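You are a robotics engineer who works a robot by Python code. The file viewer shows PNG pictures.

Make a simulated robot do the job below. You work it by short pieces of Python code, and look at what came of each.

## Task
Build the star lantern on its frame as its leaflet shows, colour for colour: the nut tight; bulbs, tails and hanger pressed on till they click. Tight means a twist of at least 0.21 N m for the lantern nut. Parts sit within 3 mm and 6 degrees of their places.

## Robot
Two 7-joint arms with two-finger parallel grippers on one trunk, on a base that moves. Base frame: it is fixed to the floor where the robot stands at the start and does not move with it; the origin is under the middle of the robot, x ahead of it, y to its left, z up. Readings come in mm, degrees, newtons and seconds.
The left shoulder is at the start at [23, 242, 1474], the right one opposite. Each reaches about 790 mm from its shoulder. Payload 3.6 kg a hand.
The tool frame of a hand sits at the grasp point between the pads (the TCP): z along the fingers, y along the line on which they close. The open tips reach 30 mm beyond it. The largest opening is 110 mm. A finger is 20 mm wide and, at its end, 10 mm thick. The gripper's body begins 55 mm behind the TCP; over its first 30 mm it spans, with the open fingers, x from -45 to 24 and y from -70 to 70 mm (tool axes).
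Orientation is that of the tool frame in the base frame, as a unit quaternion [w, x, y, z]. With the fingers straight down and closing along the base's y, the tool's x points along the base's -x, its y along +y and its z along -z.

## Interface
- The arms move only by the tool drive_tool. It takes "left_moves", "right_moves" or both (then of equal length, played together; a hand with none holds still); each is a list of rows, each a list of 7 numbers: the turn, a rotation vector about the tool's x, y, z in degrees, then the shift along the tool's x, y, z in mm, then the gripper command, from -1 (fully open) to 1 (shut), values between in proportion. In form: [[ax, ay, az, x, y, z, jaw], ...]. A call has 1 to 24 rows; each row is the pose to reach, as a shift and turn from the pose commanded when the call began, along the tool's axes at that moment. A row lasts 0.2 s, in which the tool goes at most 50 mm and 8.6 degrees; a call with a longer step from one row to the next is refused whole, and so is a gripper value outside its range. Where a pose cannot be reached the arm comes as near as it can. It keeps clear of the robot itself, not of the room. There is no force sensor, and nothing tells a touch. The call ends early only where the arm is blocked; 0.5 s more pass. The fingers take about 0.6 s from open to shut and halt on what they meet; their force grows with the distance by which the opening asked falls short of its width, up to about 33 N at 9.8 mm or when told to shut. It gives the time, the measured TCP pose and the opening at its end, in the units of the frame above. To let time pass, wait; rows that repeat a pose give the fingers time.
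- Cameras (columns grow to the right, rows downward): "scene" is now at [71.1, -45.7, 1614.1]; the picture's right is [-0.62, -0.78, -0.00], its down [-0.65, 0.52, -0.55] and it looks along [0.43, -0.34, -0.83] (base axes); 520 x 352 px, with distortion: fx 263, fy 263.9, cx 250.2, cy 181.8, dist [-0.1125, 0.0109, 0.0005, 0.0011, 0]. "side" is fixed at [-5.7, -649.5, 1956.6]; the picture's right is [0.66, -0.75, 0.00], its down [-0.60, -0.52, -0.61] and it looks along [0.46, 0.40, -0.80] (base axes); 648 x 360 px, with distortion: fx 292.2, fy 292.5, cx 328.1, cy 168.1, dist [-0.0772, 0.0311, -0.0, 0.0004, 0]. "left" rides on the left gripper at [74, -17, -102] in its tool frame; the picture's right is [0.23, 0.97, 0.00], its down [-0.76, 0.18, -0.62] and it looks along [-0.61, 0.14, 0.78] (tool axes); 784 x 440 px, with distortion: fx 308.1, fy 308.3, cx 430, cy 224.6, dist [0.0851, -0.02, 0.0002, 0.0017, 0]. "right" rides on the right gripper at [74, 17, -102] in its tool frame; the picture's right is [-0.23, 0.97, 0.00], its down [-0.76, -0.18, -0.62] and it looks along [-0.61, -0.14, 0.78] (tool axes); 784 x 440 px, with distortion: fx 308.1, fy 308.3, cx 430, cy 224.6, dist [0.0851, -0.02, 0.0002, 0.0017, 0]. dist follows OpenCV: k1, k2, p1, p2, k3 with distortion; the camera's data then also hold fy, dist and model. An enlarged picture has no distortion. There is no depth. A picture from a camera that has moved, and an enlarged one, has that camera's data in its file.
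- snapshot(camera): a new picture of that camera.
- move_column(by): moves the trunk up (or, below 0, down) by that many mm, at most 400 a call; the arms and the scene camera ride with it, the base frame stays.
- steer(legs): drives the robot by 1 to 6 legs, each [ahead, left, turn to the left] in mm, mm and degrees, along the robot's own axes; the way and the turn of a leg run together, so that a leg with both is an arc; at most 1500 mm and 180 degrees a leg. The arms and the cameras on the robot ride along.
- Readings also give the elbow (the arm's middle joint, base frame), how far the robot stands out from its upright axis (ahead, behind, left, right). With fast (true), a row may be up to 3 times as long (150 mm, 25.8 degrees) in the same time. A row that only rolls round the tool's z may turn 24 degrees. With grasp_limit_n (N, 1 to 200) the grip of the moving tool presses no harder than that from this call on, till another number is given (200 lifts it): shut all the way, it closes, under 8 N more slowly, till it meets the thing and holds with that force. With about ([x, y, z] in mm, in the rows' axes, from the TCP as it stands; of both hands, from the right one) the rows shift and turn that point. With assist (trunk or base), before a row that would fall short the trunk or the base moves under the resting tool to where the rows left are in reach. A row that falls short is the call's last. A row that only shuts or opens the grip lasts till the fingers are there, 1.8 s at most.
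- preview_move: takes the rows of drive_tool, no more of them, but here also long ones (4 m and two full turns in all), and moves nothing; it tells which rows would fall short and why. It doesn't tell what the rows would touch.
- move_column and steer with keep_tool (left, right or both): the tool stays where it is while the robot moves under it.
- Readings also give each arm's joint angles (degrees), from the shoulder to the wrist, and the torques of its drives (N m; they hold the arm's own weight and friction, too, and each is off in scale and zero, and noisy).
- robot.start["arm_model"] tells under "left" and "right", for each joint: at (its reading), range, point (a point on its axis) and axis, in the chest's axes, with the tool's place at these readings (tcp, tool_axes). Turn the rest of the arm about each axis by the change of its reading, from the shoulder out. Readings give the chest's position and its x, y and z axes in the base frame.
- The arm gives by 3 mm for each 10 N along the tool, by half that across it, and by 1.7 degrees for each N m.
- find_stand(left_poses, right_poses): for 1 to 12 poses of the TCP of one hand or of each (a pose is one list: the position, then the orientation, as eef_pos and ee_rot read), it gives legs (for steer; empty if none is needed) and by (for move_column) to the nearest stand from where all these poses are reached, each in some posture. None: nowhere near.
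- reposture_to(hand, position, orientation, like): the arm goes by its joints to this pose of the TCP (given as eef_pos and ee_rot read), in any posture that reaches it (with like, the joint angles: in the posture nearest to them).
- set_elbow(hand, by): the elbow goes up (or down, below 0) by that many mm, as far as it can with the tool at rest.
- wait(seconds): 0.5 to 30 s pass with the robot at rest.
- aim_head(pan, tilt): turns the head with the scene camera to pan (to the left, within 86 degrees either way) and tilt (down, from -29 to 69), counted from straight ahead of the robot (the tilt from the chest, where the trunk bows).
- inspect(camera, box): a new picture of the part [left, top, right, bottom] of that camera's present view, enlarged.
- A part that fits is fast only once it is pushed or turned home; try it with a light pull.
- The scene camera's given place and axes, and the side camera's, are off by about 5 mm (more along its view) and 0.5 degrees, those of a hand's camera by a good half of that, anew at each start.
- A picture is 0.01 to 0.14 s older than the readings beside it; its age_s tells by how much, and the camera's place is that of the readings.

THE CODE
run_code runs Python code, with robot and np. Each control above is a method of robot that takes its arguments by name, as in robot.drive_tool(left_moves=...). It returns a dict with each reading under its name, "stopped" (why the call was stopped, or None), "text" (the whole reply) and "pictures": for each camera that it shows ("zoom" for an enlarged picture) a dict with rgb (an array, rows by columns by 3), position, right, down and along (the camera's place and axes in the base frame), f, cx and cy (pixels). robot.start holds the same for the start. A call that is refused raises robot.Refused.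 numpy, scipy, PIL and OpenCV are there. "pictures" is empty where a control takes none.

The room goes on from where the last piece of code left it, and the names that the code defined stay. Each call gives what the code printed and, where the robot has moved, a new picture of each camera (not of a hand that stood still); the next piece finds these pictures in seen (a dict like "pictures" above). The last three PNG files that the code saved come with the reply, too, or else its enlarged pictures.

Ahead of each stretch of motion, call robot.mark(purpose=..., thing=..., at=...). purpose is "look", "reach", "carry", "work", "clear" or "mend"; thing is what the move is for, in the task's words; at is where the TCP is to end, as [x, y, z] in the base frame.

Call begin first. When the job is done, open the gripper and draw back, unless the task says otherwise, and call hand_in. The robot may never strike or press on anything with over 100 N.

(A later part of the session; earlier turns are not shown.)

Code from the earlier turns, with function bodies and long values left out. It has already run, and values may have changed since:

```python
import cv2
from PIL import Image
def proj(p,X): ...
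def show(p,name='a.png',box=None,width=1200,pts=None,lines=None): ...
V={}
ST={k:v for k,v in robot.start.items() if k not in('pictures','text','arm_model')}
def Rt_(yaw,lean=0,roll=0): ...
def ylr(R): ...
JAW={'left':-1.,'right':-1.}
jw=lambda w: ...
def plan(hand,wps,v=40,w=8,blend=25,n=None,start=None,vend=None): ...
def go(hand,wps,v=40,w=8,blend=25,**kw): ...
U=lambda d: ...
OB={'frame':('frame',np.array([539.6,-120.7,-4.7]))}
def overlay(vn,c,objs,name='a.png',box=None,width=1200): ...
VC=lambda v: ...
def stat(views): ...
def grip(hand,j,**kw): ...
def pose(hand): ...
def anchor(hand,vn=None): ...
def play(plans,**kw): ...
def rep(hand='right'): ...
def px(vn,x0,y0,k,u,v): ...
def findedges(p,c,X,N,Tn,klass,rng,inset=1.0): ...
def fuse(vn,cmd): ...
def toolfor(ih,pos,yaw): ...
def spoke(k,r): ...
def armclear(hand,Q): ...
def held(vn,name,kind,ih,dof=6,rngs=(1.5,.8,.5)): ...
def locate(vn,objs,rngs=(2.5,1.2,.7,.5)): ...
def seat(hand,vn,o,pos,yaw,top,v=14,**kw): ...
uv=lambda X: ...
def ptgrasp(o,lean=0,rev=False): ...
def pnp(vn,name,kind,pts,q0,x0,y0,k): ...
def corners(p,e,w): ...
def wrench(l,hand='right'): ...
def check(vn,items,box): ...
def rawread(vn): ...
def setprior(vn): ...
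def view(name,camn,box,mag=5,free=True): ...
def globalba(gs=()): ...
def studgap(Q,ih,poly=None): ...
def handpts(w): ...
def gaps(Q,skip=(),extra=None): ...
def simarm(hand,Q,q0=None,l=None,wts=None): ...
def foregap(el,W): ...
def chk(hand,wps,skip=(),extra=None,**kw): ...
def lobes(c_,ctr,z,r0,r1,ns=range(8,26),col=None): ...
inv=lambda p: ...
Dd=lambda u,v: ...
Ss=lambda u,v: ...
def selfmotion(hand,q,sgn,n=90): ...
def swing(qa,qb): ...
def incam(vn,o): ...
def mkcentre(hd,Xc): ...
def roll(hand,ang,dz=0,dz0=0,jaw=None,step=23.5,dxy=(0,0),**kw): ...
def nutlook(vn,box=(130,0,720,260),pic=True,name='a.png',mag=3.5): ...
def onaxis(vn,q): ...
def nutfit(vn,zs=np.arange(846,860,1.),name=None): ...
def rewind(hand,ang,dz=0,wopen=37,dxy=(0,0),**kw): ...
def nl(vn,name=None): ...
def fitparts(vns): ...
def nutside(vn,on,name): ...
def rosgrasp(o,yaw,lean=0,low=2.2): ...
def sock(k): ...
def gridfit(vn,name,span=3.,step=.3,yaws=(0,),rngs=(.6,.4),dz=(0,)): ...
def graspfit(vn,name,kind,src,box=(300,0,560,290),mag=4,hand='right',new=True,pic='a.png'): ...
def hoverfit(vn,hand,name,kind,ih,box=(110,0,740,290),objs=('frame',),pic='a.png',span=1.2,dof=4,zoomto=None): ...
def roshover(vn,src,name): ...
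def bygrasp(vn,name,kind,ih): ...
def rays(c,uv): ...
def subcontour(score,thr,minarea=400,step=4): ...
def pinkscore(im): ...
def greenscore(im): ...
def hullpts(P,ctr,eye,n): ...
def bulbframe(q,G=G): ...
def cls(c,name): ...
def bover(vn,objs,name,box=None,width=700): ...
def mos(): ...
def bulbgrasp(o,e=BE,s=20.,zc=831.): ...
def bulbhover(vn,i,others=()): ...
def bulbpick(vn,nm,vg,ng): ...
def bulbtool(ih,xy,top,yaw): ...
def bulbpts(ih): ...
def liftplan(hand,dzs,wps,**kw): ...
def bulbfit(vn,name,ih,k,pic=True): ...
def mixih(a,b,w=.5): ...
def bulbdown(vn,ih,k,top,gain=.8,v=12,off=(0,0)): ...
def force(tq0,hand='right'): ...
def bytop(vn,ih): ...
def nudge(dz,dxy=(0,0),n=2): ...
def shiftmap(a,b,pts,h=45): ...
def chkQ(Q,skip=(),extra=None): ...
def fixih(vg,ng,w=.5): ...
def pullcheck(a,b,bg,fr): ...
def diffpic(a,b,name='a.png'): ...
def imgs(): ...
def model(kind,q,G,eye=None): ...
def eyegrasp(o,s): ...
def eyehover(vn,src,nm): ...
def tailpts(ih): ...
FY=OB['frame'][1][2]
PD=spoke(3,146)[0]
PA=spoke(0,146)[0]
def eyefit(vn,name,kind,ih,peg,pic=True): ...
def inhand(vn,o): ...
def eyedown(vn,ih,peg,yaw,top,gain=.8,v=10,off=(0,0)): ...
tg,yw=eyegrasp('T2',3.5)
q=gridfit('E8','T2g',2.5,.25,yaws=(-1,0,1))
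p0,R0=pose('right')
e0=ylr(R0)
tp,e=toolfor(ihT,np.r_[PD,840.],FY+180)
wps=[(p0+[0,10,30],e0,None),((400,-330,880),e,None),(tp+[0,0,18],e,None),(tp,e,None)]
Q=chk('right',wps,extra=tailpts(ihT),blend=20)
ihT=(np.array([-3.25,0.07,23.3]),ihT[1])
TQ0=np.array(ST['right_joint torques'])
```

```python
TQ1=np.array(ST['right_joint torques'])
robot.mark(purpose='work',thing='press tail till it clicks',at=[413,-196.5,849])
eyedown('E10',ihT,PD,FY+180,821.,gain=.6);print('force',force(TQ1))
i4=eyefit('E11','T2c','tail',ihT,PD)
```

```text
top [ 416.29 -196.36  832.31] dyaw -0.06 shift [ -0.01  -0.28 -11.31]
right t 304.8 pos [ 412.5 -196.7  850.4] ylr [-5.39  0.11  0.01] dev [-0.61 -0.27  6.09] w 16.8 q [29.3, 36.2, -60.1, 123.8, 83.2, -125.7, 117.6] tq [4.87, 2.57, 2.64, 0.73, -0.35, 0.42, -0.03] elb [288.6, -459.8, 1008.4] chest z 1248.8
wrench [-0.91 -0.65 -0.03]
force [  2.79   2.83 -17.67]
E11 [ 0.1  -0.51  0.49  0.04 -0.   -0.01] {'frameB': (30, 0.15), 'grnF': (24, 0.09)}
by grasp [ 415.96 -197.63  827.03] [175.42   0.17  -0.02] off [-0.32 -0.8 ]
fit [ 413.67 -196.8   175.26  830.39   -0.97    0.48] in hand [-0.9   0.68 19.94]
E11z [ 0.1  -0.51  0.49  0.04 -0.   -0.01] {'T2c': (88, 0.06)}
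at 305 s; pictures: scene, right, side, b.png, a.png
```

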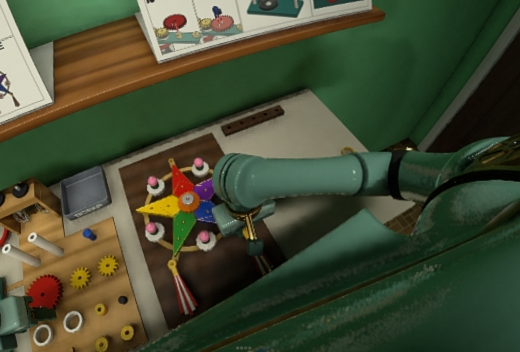

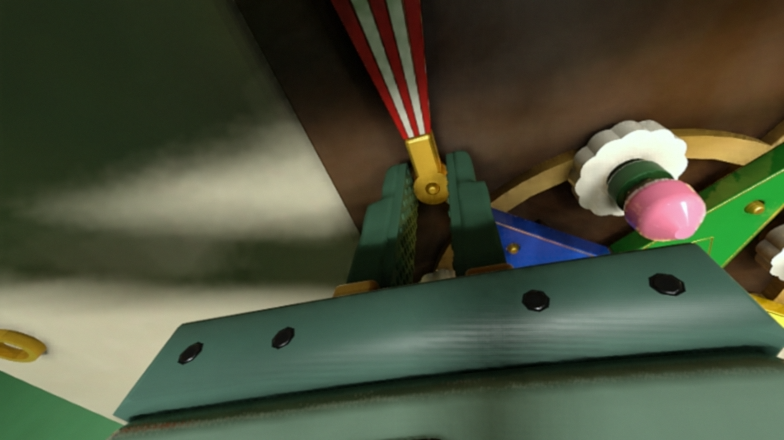

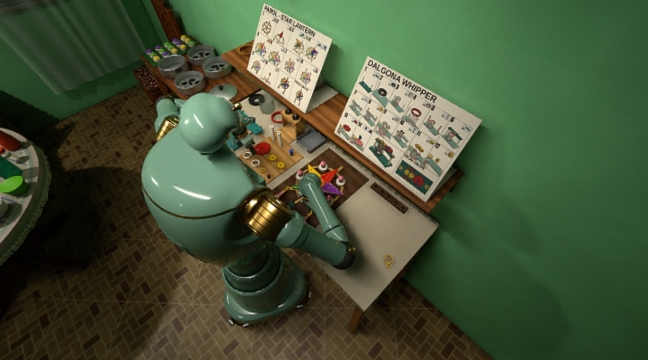

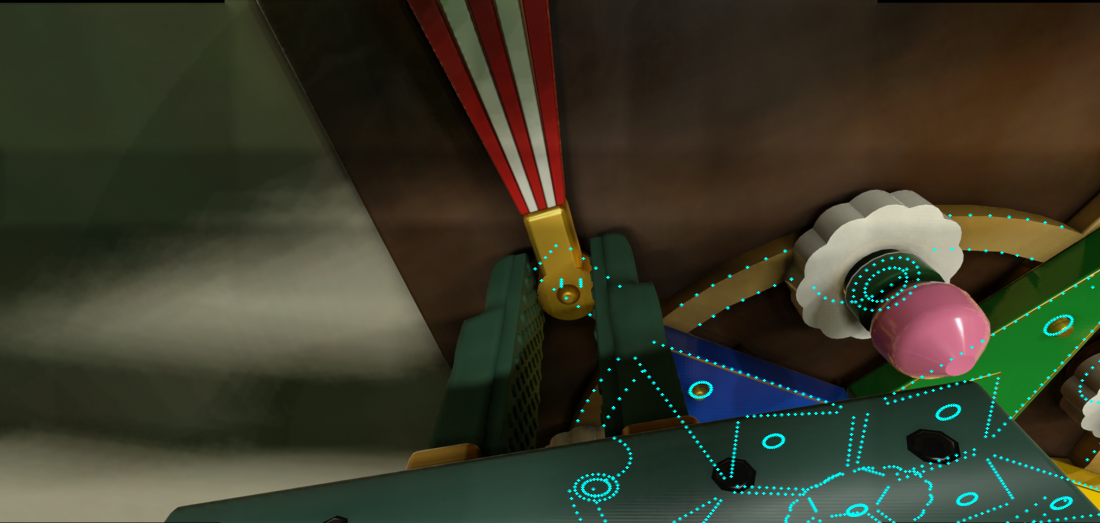

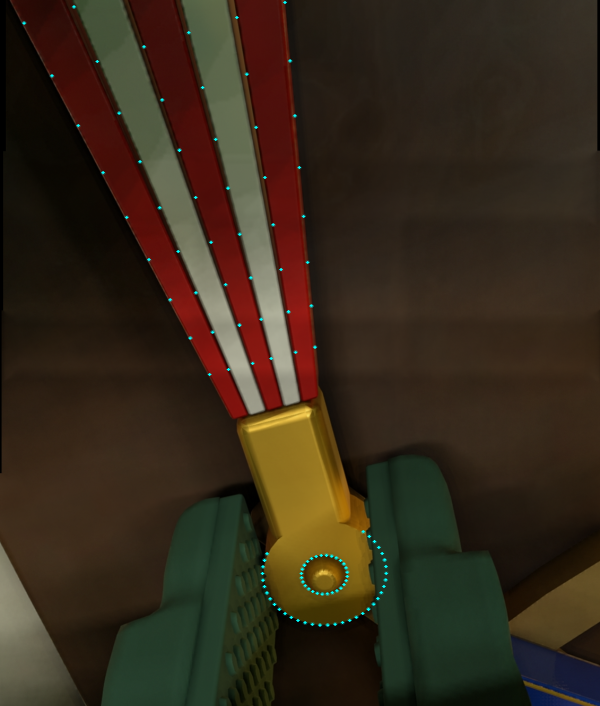

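```python
robot.mark(purpose='work',thing='light pull on tail',at=[413,-196.7,853])
nudge(8.2,dxy=(-.15,-.2));rep('right');print('force',force(TQ1),wrench(ST,'right')[0])
i5=eyefit('E12','T2d','tail',ihT,PD,pic=False);diffpic('E11','E12')
pullcheck('E11','E12',[(330,175),(270,60)],[(600,150),(755,208),(431,188),(513,249)])
```

```text
right t 305.7 pos [ 412.1 -196.2  851.7] ylr [-5.39 -0.22 -0.24] dev [-0.86  0.43 -0.81] w 16.8 q [29.9, 36.3, -60.4, 124.1, 84.3, -126.4, 118.5] tq [9.73, 1.93, 5.62, 5.09, 0.07, 0.02, 0.06] elb [289.9, -453.3, 1009.3] chest z 1247.3
force [-0.65 -0.8   5.1 ] [0.07 0.11 0.06]
E12 [-0.31 -1.38  0.56  0.06 -0.01 -0.04] {'frameB': (32, 0.18), 'grnF': (26, 0.06)}
by grasp [ 415.52 -198.04  828.89] [175.38  -0.19   0.26] off [-0.76 -1.22]
fit [ 413.36 -197.21  175.27  832.41   -1.42    0.79] in hand [-0.94  0.69 20.01]
E12z [-0.31 -1.38  0.56  0.06 -0.01 -0.04] {'T2d': (89, 0.06)}
room [[7.5, -2.5], [11.5, -1.600000023841858]]
lantern [[-0.800000011920929, -1.0], [-2.200000047683716, -2.5999999046325684], [0.10000000149011612, 0.20000000298023224], [-0.5, -1.0]]
at 306 s; pictures: scene, side, a.png
```

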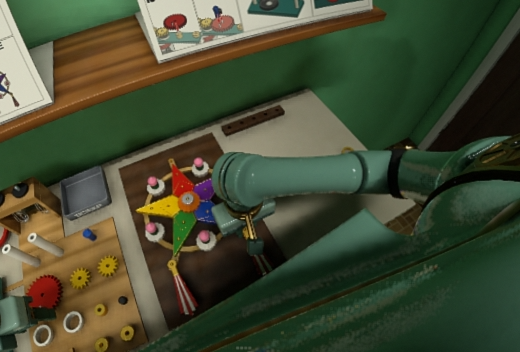

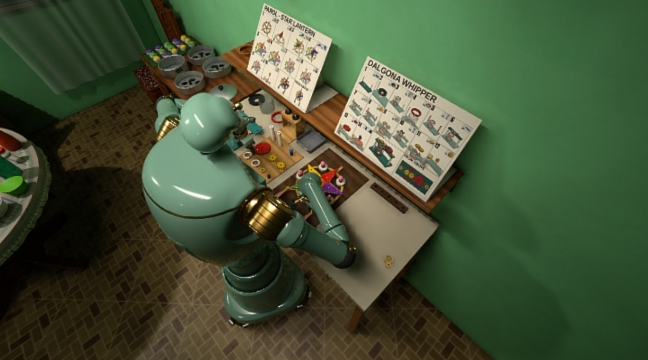

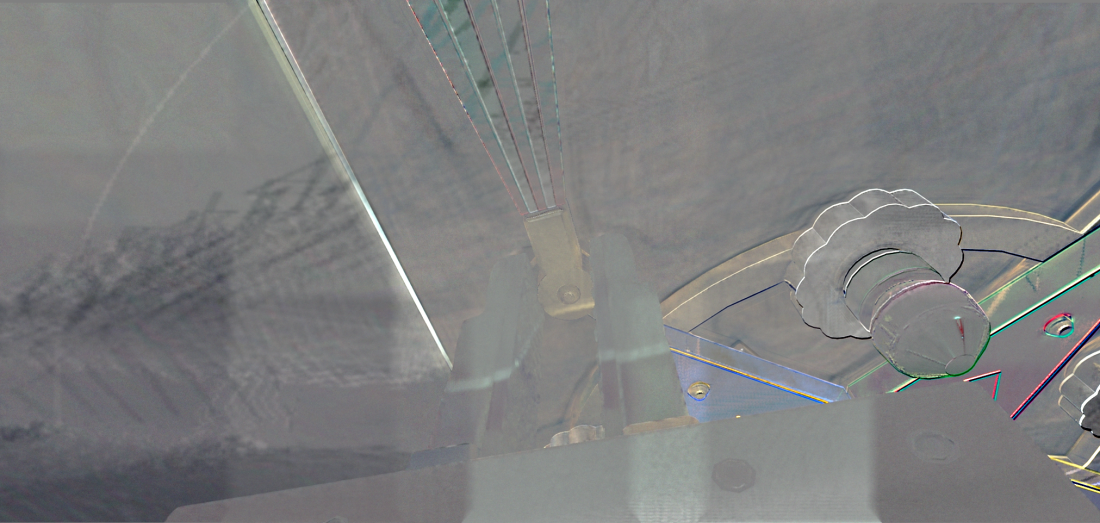

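```python
c=VC('E11z');ctr=proj(c,bytop('E11',ihT))[0];b=[int(ctr[0]-150),int(ctr[1]-150),int(ctr[0]+150),int(ctr[1]+150)]
ims=[cv2.resize(V[v_]['rgb'][b[1]:b[3],b[0]:b[2]],(450,450),interpolation=cv2.INTER_CUBIC) for v_ in('E5z','E11z','E12z')]
Image.fromarray(np.clip((np.hstack(ims)/255.)**.7*300,0,255).astype(np.uint8)).save('a.png')
p0,R0=pose('right');tg,yw=eyegrasp('HG',-4);print(tg,yw)
J0=JAW['right'];JAW['right']=jw(30)
wpsH=[(p0+[-2,-8,26],(-5.4,0,0),None),((425,-330,880),(8,0,0),jw(34)),(tg+[0,0,36],(yw,0,0),None),(tg+[0,0,18],(yw,0,0),None)]
Q=liftplan('right',(8,),wpsH,blend=20);chkQ(Q)
xy=PA-4*U(FY)
w2=[(tg,(yw,0,0),None),(tg+[0,0,30],(yw,0,0),None),((560,-400,870),(20,0,0),None),((680,-250,872),(FY,0,0),None),(np.r_[xy,874],(FY,0,0),None),(np.r_[xy,850],(FY,0,0),None)]
Q2=np.vstack([Q,plan('right',w2,start=(Q[-1,:3],Rt_(*Q[-1,3:6])))]);chkQ(Q2);JAW['right']=J0
```

```text
[ 437.77 -584.06  832.2 ] 34.80645342409506
rows 14 shelf 75.3 {} end q [  6.  83. -32.  95.  98. -69.  -5.] low elbow 1012 margin [72. 60. 87. 14. 65. 35. 50.]
rows 31 shelf 17.5 {} end q [  61.    2.  -55.   45.   76. -104.   71.] low elbow 1012 margin [72. 25. 87. 14. 65. 35. 50.]
at 306 s; pictures: a.png
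```

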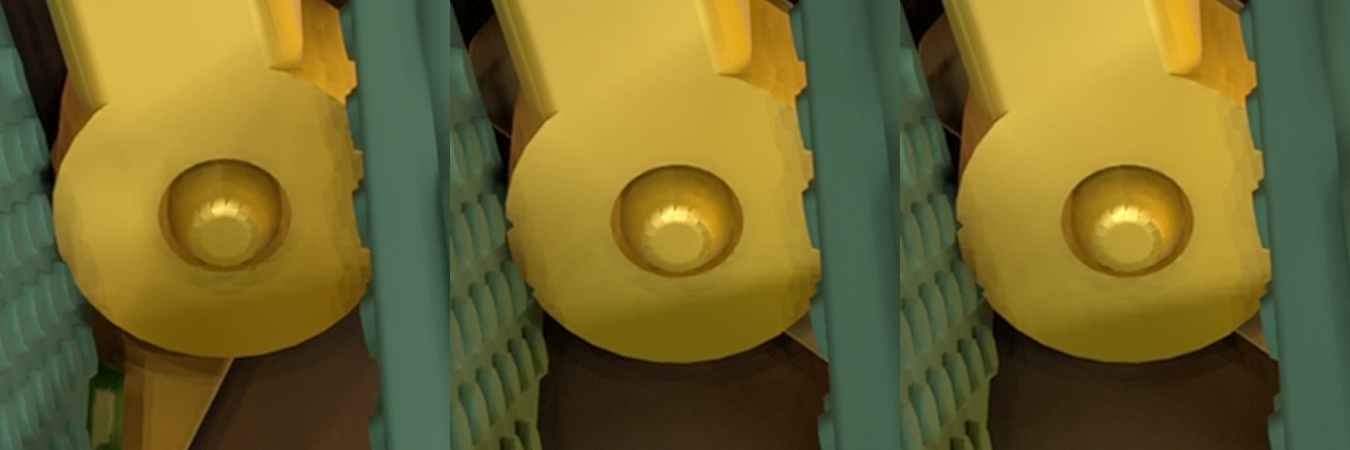

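```python
robot.mark(purpose='clear',thing='tail',at=[411,-205,877])
nudge(-2.4,n=1);grip('right',jw(28))
anchor('right');p0,R0=pose('right')
wpsH[0]=(p0+[-3,-6,28],(-5.4,0,0),None)
Q=liftplan('right',(8,20),wpsH,blend=15);s_,g_=chkQ(Q);assert s_>8 and g_>5
robot.mark(purpose='reach',thing='hanger',at=[float(x) for x in tg])
play({'right':Q});rep('right')
view('H1','right',[320,90,540,290],6);locate('H1',['HG']);overlay('H1',VC('H1'),['HG'],'a.png',width=700)
view('St3','scene',[125,145,290,325],6);show(V['St3'],'b.png',width=850)
```

```text
rows 15 shelf 75.2 {} end q [  6.  83. -32.  95.  98. -69.  -5.] low elbow 1011 margin [72. 60. 86. 14. 65. 34. 49.]
right t 310.3 pos [ 438.5 -583.3  849.7] ylr [34.8  -0.29  0.21] dev [ 0.73  0.76 -0.5 ] w 34.1 q [7.1, 82.9, -33.4, 95.0, 98.0, -69.9, -5.1] tq [6.66, 13.96, 6.76, 0.76, -0.07, 0.03, 0.04] elb [195.6, -599.2, 1190.2] chest z 1247.4
H1 [ 0.16  0.62 -0.43  0.02 -0.01  0.01] {'HG': (130, 0.07)}
at 310 s; pictures: scene, right, side, a.png, b.png
```

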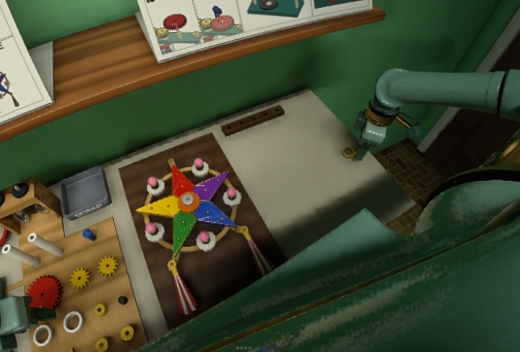

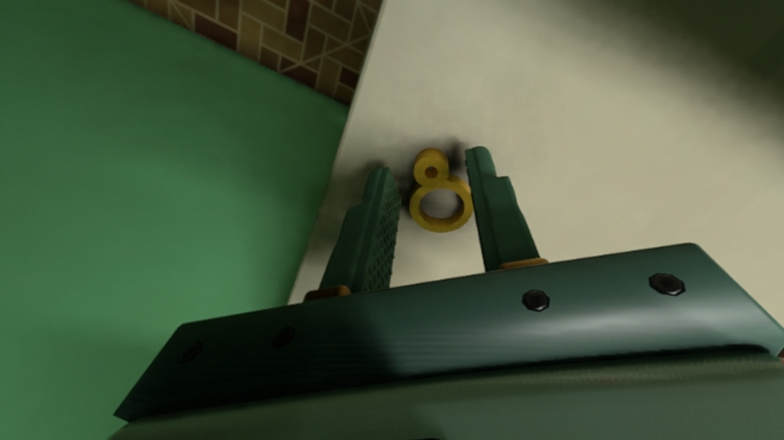

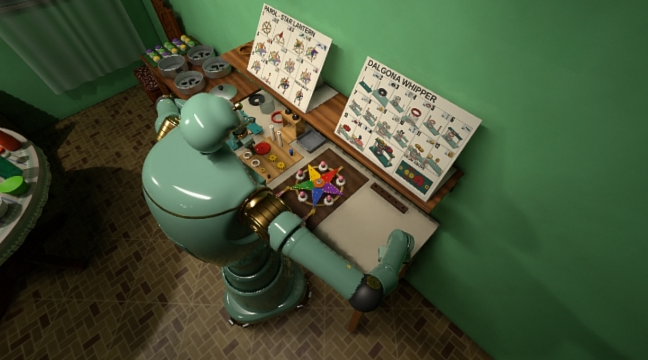

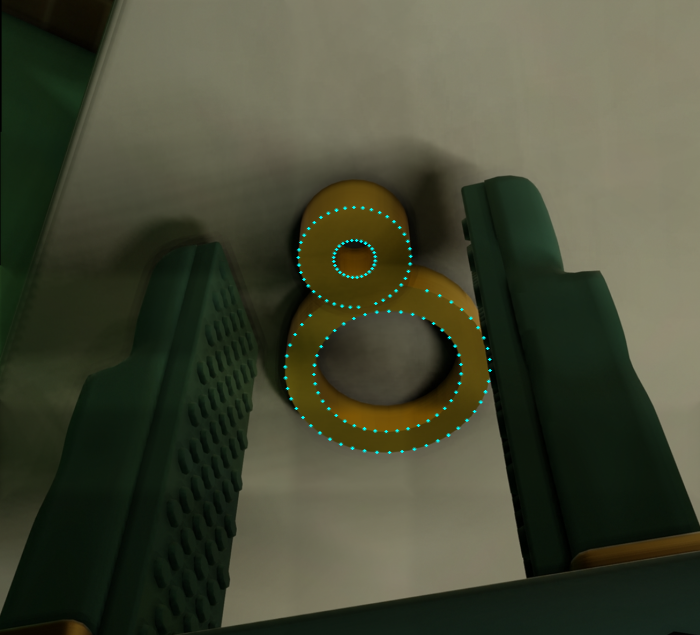

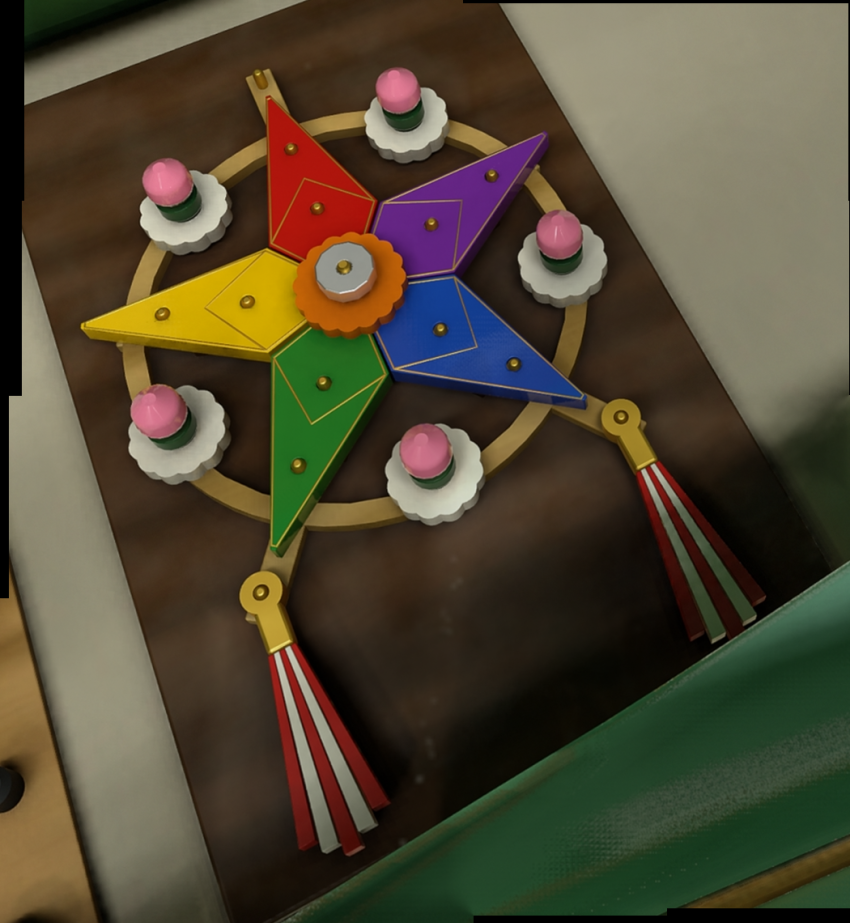

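```python
anchor('right','H1');p0,R0=pose('right');tg,yw=eyegrasp('HG',-4);print(p0,tg)
tg[:2]=p0[:2]+(tg[:2]-p0[:2])*.8
go('right',[(np.r_[tg[:2],p0[2]-5],(yw,0,0),None),(tg,(yw,0,0),None)],v=16,blend=3)
grip('right',1,grasp_limit_n=30);rep('right')
view('H2','right',[330,100,520,290],6)
OB['HGg']=('hang',OB['HG'][1].copy());q=gridfit('H2','HGg',2.5,.25,yaws=(-2,-1,0,1,2));ihH=inhand('H2','HGg');print(q,'in hand',ihH[0]);stat(['H2']);overlay('H2',VC('H2'),['HGg'],'a.png',width=600)
anchor('right','H2');p0,R0=pose('right');e0=ylr(R0);print(p0)
tp,e=toolfor(ihH,np.r_[PA,840.],FY);print(tp,e,PA)
hp=np.array([ihH[0]+ihH[1]@np.array([s,t,-10.]) for s,t in((-9,0),(0,9),(0,-9),(25,18),(25,-18),(43,0),(38,13),(38,-13))])
wps=[(p0+[8,8,32],e0,None),((585,-385,872),(16,0,0),None),((684,-255,874),e,None),(tp+[0,0,11],e,None),(tp,e,None)]
Q=chk('right',wps,extra=hp,blend=25)
```

```text
[ 438.73 -583.05  848.87] [ 437.77 -584.06  832.2 ]
right t 312.1 pos [ 435.5 -585.3  832.3] ylr [34.8   0.25  0.04] dev [-2.46 -1.44  0.1 ] w 16.7 q [6.2, 81.1, -33.9, 93.2, 95.8, -67.4, -6.6] tq [6.87, 13.27, 6.75, 0.38, 0.01, 0.04, 0.02] elb [193.5, -596.7, 1183.8] chest z 1247.4
[ 440.98 -581.36   34.63] in hand [-6.13  0.05 21.5 ]
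H2 [0. 0. 0. 0. 0. 0.] {'HGg': (68, 0.08)}
[ 435.88 -584.95  831.66]
[ 680.49 -133.19  861.47] [-4.72  0.28 -0.04] [ 686.71 -133.66]
rows 17 every row is in reach | shelf 17.5 {} | end q [  61.    3.  -55.   49.   78. -107.   74.] elbow [ 435. -285. 1082.] low elbow 1065 limit margin [73. 26. 92. 45. 66. 50. 96.]
at 312 s; pictures: scene, right, side, a.png
```

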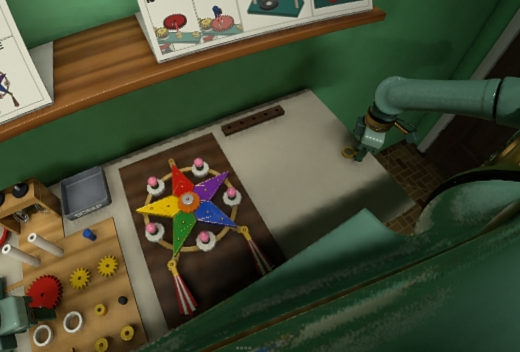

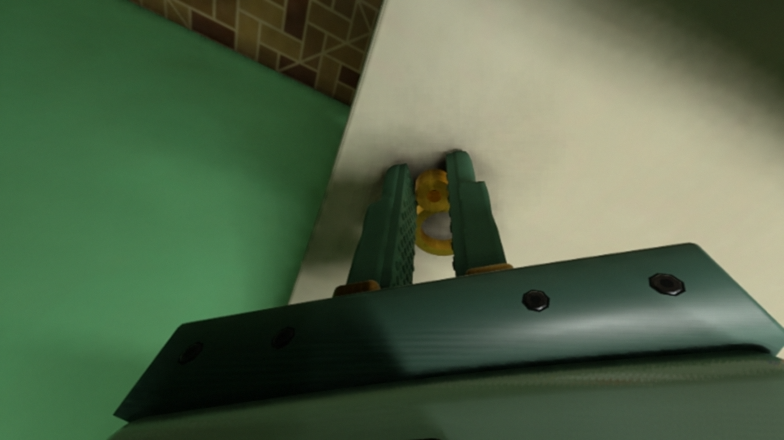

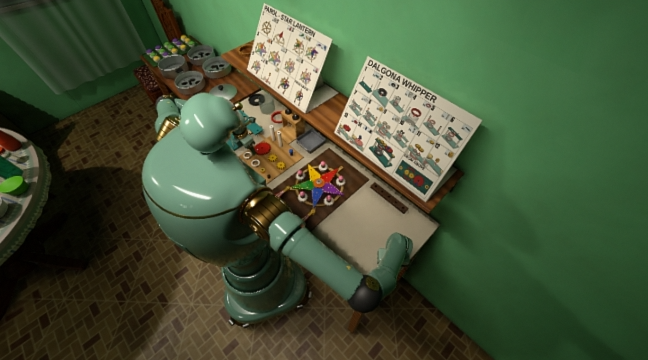

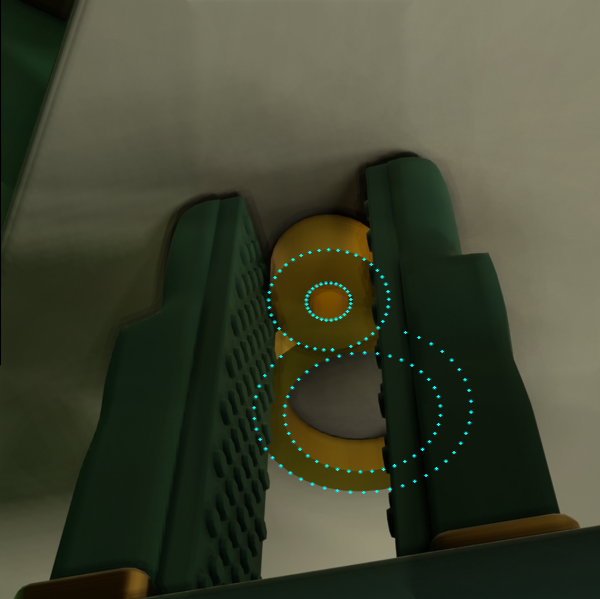

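```python
robot.mark(purpose='carry',thing='hanger onto peg',at=[float(x) for x in tp-[0,0,14]])
play({'right':Q});rep('right')
i2=eyefit('H3','HGa','hang',ihH,PA)
```

```text
right t 316.0 pos [ 681.  -132.4  861.4] ylr [-4.59  0.12 -0.11] dev [ 0.51  0.79 -0.07] w 16.7 q [60.9, 2.6, -54.3, 48.3, 76.6, -106.4, 73.5] tq [17.64, -1.36, 4.39, 4.02, 0.03, 0.03, 0.04] elb [434.8, -280.8, 1083.5] chest z 1248.1
H3 [ 0.62 -0.42 -0.13  0.   -0.01  0.  ] {'frameB': (44, 0.06), 'redF': (57, 0.09)}
by grasp [ 688.13 -133.84  838.92] [-4.66  0.11 -0.03] off [ 1.43 -0.17]
fit [ 685.88 -133.01   -4.79  842.48    1.95    0.35] in hand [-3.83  0.7  17.92]
H3z [ 0.62 -0.42 -0.13  0.   -0.01  0.  ] {'HGa': (69, 0.06)}
at 316 s; pictures: scene, right, side, b.png, a.png
```

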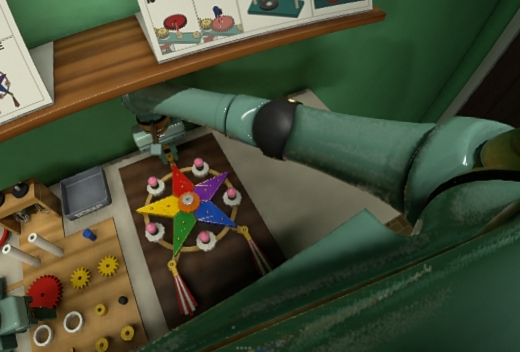

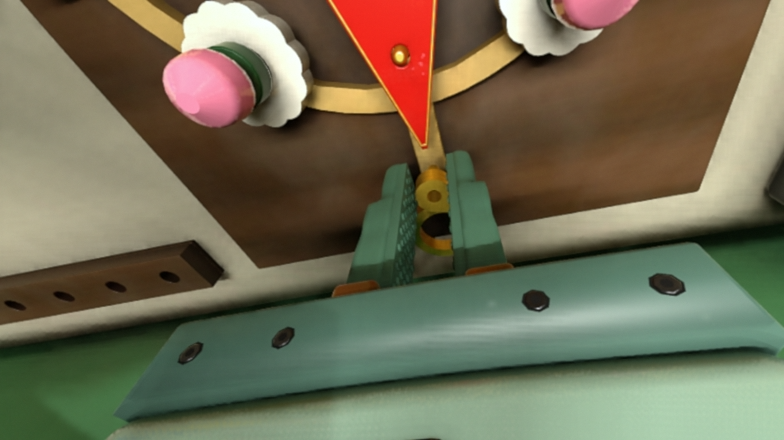

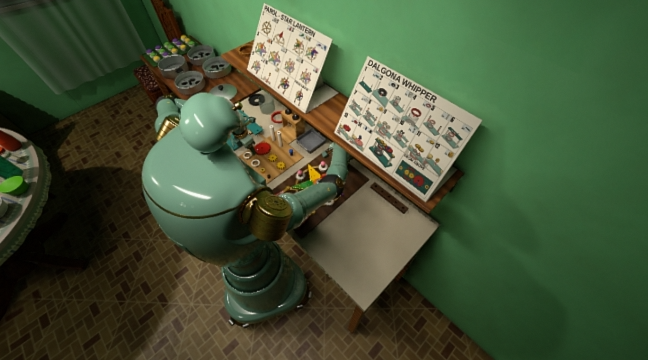

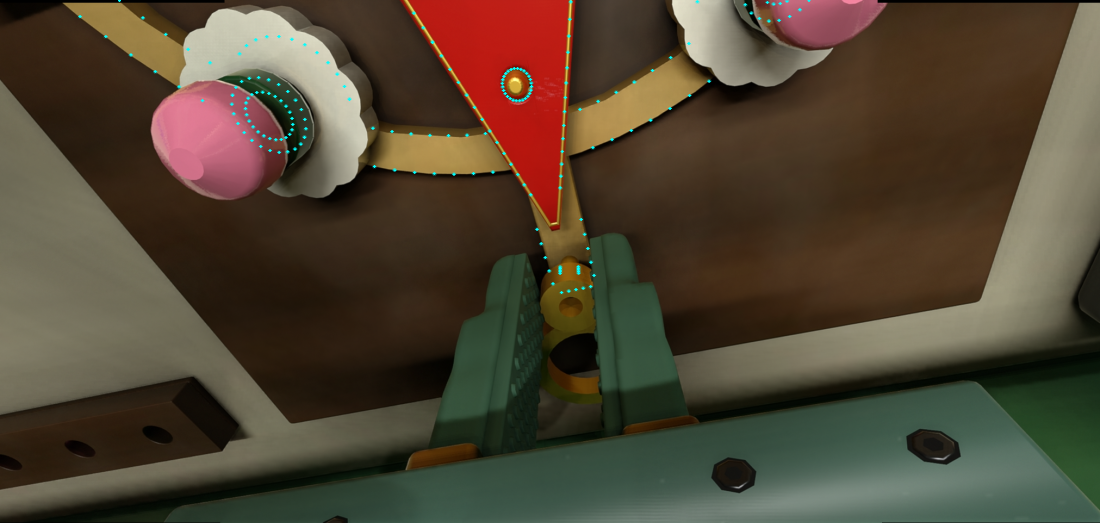

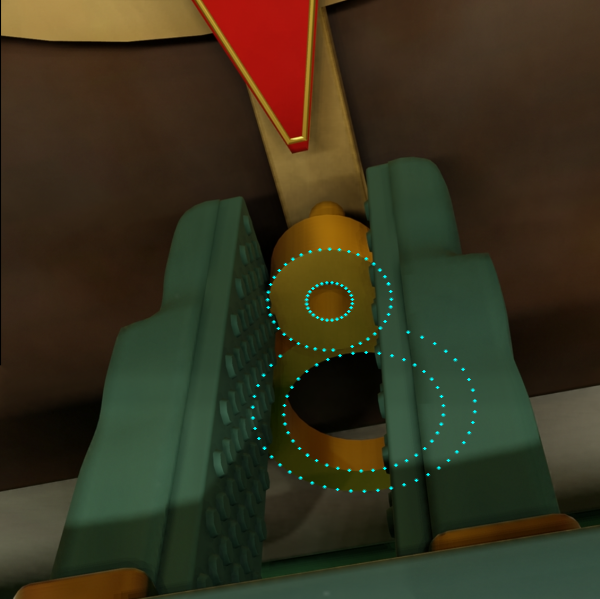

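```python
TQ0=np.array(ST['right_joint torques']);print(wrench(ST,'right')[0])
eyedown('H3',ihH,PA,FY,832.,gain=.85);print('force',force(TQ0))
i3=eyefit('H4','HGb','hang',ihH,PA)
```

```text
[-0.02  0.02  0.04]
top [ 688.13 -133.84  838.92] dyaw -0.19 shift [-1.21  0.15 -6.92]
right t 316.9 pos [ 679.5 -132.8  852.2] ylr [-4.59  0.12 -0.11] dev [-1.25  0.43 -1.28] w 16.7 q [60.4, 2.3, -54.5, 47.5, 75.8, -105.0, 72.8] tq [17.87, -1.73, 4.0, 4.2, -0.03, 0.09, 0.03] elb [437.4, -283.2, 1079.2] chest z 1248.1
wrench [-0.05 -0.12  0.03]
force [ 0.56  0.21 -0.17]
H4 [-0.23 -0.71  0.33  0.    0.01 -0.01] {'frameB': (45, 0.06), 'redF': (59, 0.08)}
by grasp [ 686.57 -133.67  831.51] [-4.74  0.11 -0.08] off [-0.13 -0.01]
fit [ 684.54 -132.91   -4.9   834.79    1.91    0.31] in hand [-4.05  0.64 18.21]
H4z [-0.23 -0.71  0.33  0.    0.01 -0.01] {'HGb': (69, 0.05)}
at 317 s; pictures: scene, right, side, b.png, a.png
```

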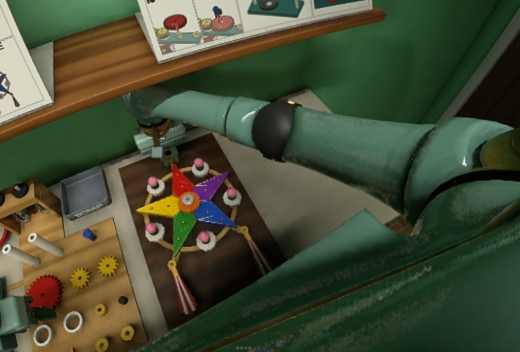

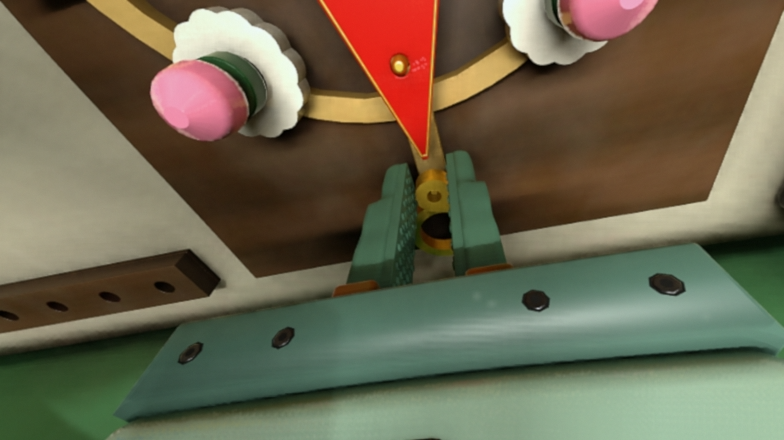

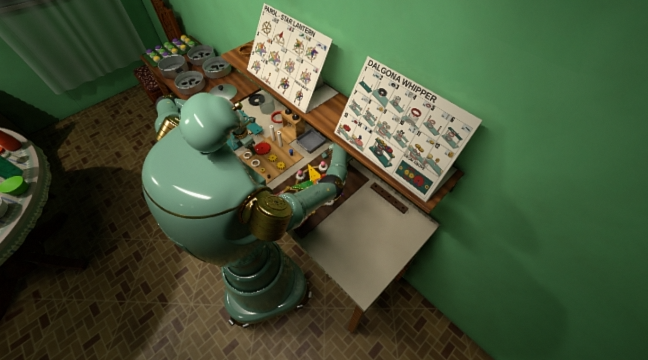

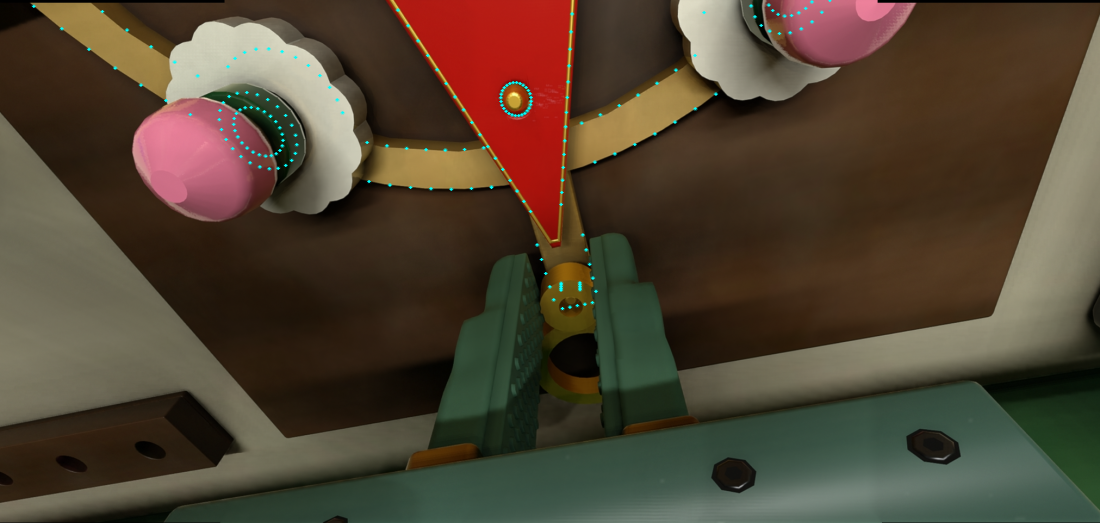

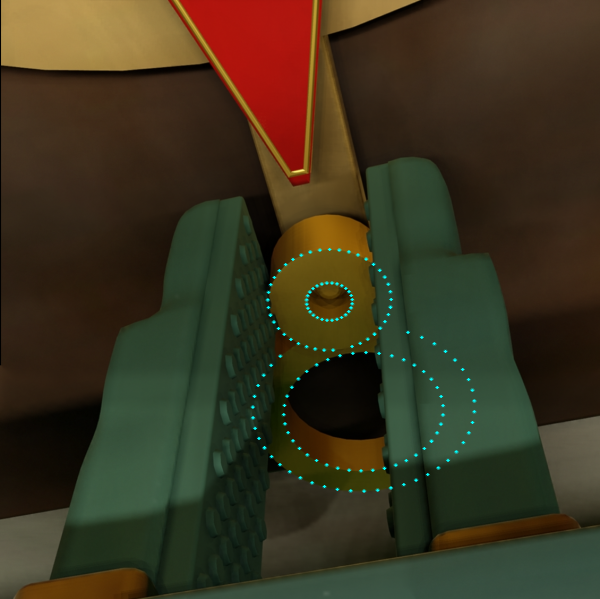

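```python
TQ1=np.array(ST['right_joint torques'])
robot.mark(purpose='work',thing='press hanger till it clicks',at=[680.4,-133.1,847.5])
eyedown('H4',ihH,PA,FY,820.8,gain=.5);print('force',force(TQ1))
i4=eyefit('H5','HGc','hang',ihH,PA)
```

```text
top [ 686.57 -133.67  831.51] dyaw -0.11 shift [  0.07   0.01 -10.71]
right t 317.9 pos [ 678.5 -132.8  847.6] ylr [-4.59  0.23  0.01] dev [-1.97  0.38  5.32] w 16.7 q [60.5, 1.7, -54.7, 45.4, 74.8, -103.1, 71.1] tq [13.76, -1.85, 2.6, 1.73, -0.15, 0.66, 0.01] elb [432.5, -278.4, 1081.3] chest z 1249.1
wrench [-0.5  -0.86  0.01]
force [  3.83   1.79 -12.08]
H5 [ 0.28 -0.54  0.6   0.03 -0.02 -0.03] {'frameB': (46, 0.12), 'redF': (59, 0.05)}
by grasp [ 686.42 -133.47  826.6 ] [-4.72 -0.    0.01] off [-0.29  0.19]
fit [ 684.2  -132.68   -4.77  830.04    1.45    0.19] in hand [-3.88  0.66 18.05]
H5z [ 0.28 -0.54  0.6   0.03 -0.02 -0.03] {'HGc': (69, 0.06)}
at 318 s; pictures: scene, right, side, b.png, a.png
```

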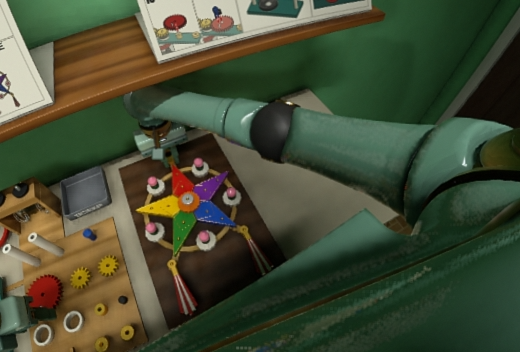

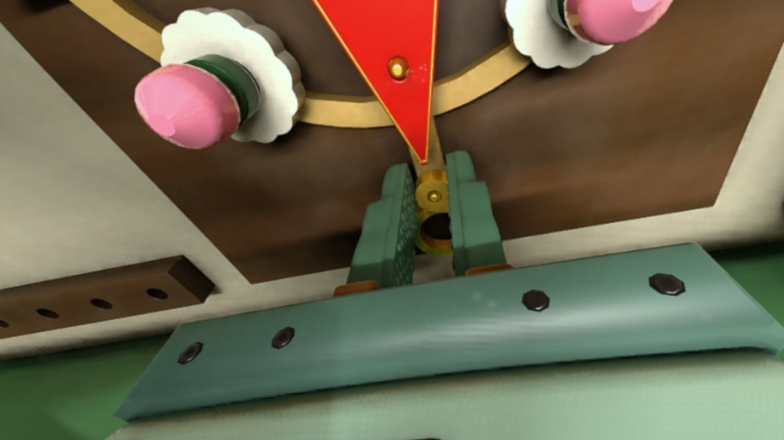

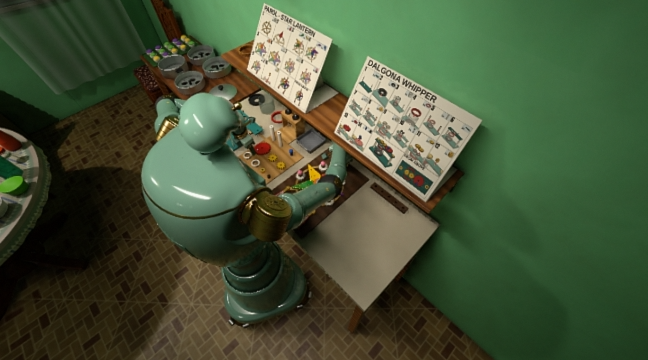

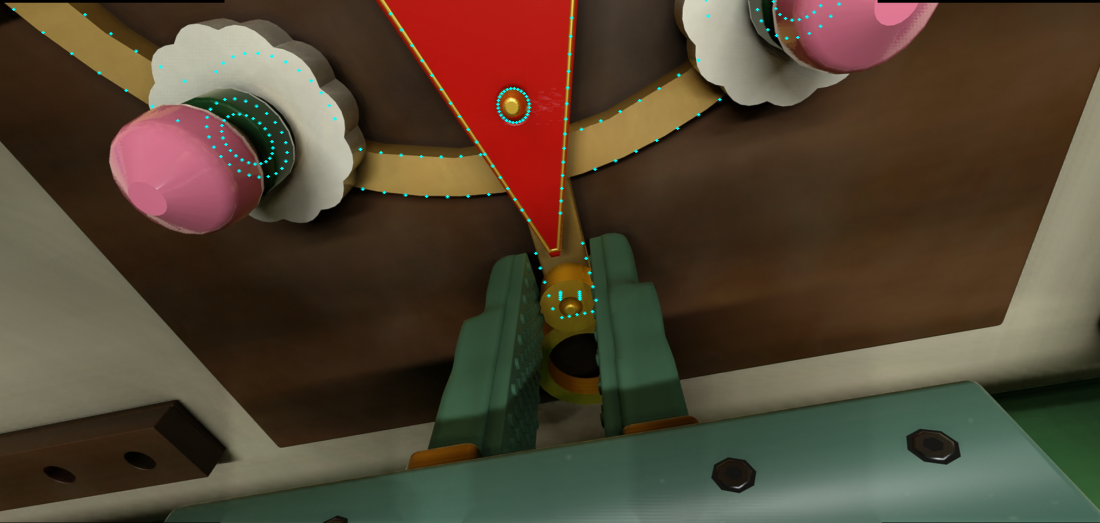

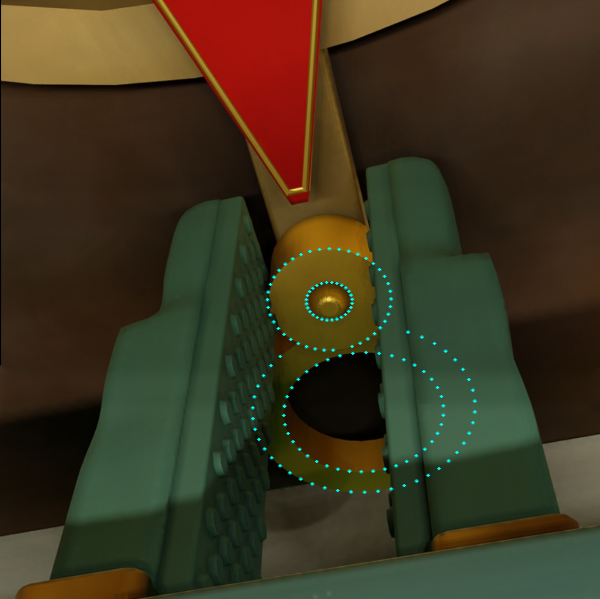

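```python
robot.mark(purpose='work',thing='light pull on hanger',at=[680.3,-133.1,850])
nudge(8.0,dxy=(-.3,-.1));rep('right');print('force',force(TQ1),wrench(ST,'right')[0])
i5=eyefit('H6','HGd','hang',ihH,PA,pic=False);diffpic('H5','H6','b.png')
pullcheck('H5','H6',[(715,205),(250,283),(157,293)],[(398,68),(423,160),(280,110)])
c=VC('H5z');ctr=proj(c,bytop('H5',ihH))[0];b=[int(ctr[0]-150),int(ctr[1]-150),int(ctr[0]+150),int(ctr[1]+150)]
ims=[cv2.resize(V[v_]['rgb'][b[1]:b[3],b[0]:b[2]],(450,450),interpolation=cv2.INTER_CUBIC) for v_ in('H5z','H6z')]
Image.fromarray(np.clip((np.hstack(ims)/255.)**.7*300,0,255).astype(np.uint8)).save('a.png')
```

```text
right t 318.7 pos [ 678.8 -133.1  850.2] ylr [-4.59  0.23  0.01] dev [-1.37  0.18 -0.08] w 16.7 q [60.3, 2.1, -54.5, 46.7, 75.2, -104.2, 72.1] tq [19.97, -1.65, 4.41, 3.9, -0.06, 0.11, 0.0] elb [432.5, -279.1, 1081.0] chest z 1248.3
force [ 0.48 -0.2   2.45] [-0.07 -0.18  0.  ]
H6 [-0.3   0.03 -0.91  0.04 -0.01 -0.05] {'frameB': (43, 0.13), 'redF': (59, 0.04)}
by grasp [ 686.27 -133.35  827.66] [-4.7   0.04  0.07] off [-0.44  0.31]
fit [ 683.92 -132.53   -4.72  831.24    0.96    0.47] in hand [-3.74  0.69 17.91]
H6z [-0.3   0.03 -0.91  0.04 -0.01 -0.05] {'HGd': (69, 0.06)}
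room [[-10.300000190734863, -8.399999618530273], [4.300000190734863, -8.899999618530273], [6.800000190734863, -9.5]]
lantern [[-0.10000000149011612, -2.0], [-0.20000000298023224, -1.2999999523162842], [1.100000023841858, -1.0]]
at 319 s; pictures: scene, side, b.png, a.png
```

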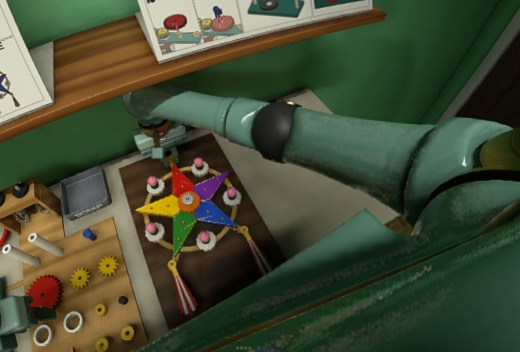

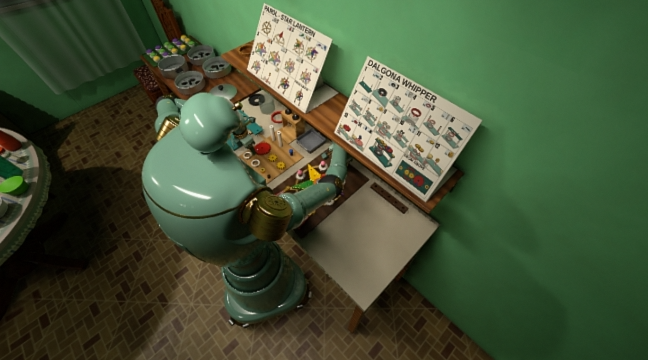

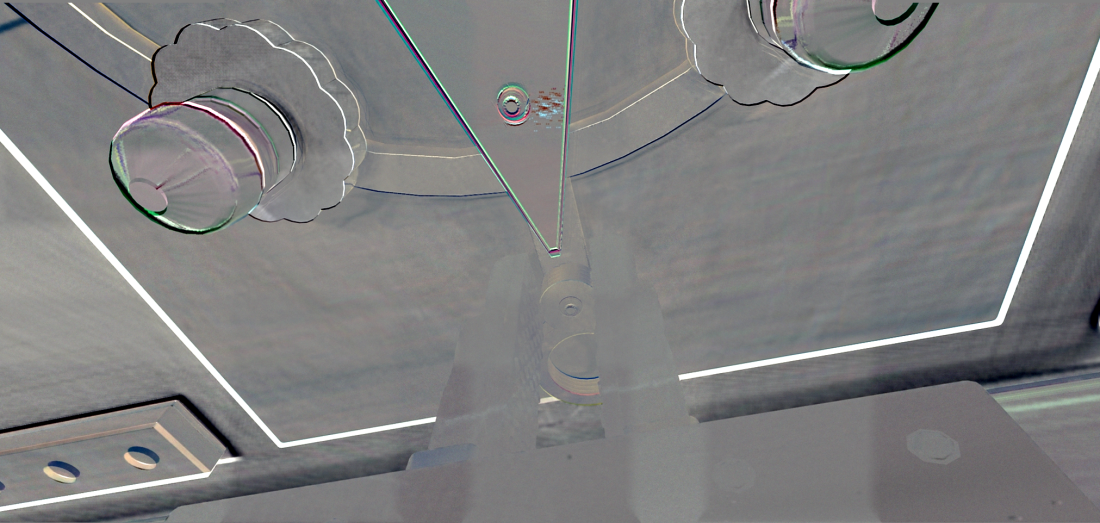

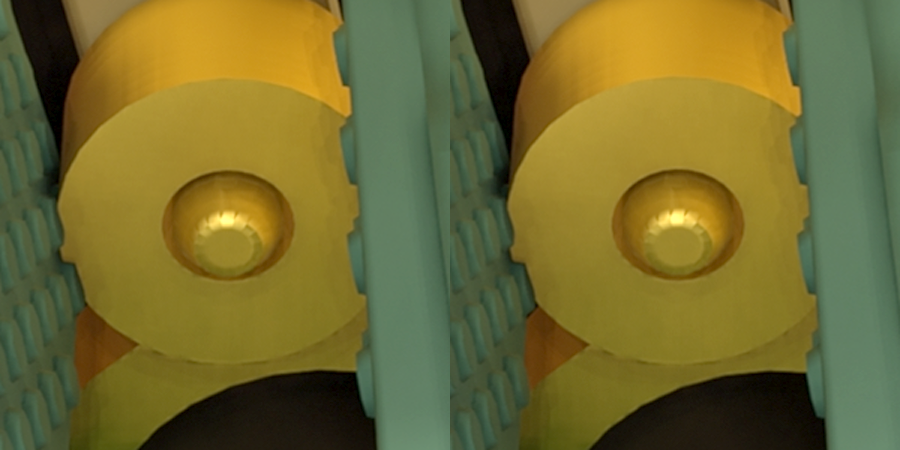

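```python
robot.mark(purpose='clear',thing='hanger',at=[480,-430,895])
nudge(-2.5,n=1);grip('right',jw(32))
anchor('right');p0,R0=pose('right')
wps=[(p0+[0,-4,26],(FY,0,0),None),((678,-255,874),(FY,0,0),None),((560,-385,876),(FY,0,0),jw(60)),((480,-430,895),(FY,0,0),None)]
Q=liftplan('right',(8,19),wps,blend=20);s_,g_=chkQ(Q);assert s_>8 and g_>5
play({'right':Q});rep('right');rep('left')
view('SF','scene',[120,125,290,330],6);show(V['SF'],'a.png',width=850)
view('DF','side',[270,150,360,235],6);show(V['DF'],'b.png',width=900)
```

```text
rows 14 shelf 12.4 {} end q [  24.   68.  -36.  113.   95. -102.   72.] low elbow 1060 margin [90. 25. 93. 31. 69. 48. 96.]
right t 323.2 pos [ 480.2 -431.7  894.5] ylr [-4.47  0.12 -0.11] dev [ 0.2 -1.7 -0.5] w 60.2 q [23.9, 67.8, -36.2, 113.4, 95.3, -101.3, 71.1] tq [8.72, 8.93, 6.86, 1.75, 0.13, -0.03, 0.06] elb [232.4, -575.4, 1127.9] chest z 1248.4
left t 323.2 pos [438.5 241.5 902.8] ylr [174.82  -8.27  -0.03] dev [-1.5  1.5 -2.2] w 53.4 q [42.5, 70.8, -66.8, 132.7, 79.4, -91.0, -96.1] tq [5.69, 6.2, 5.28, 4.42, -0.07, -0.03, 0.08] elb [254.2, 476.2, 1150.6] chest z 1248.4
at 323 s; pictures: scene, right, side, a.png, b.png
```

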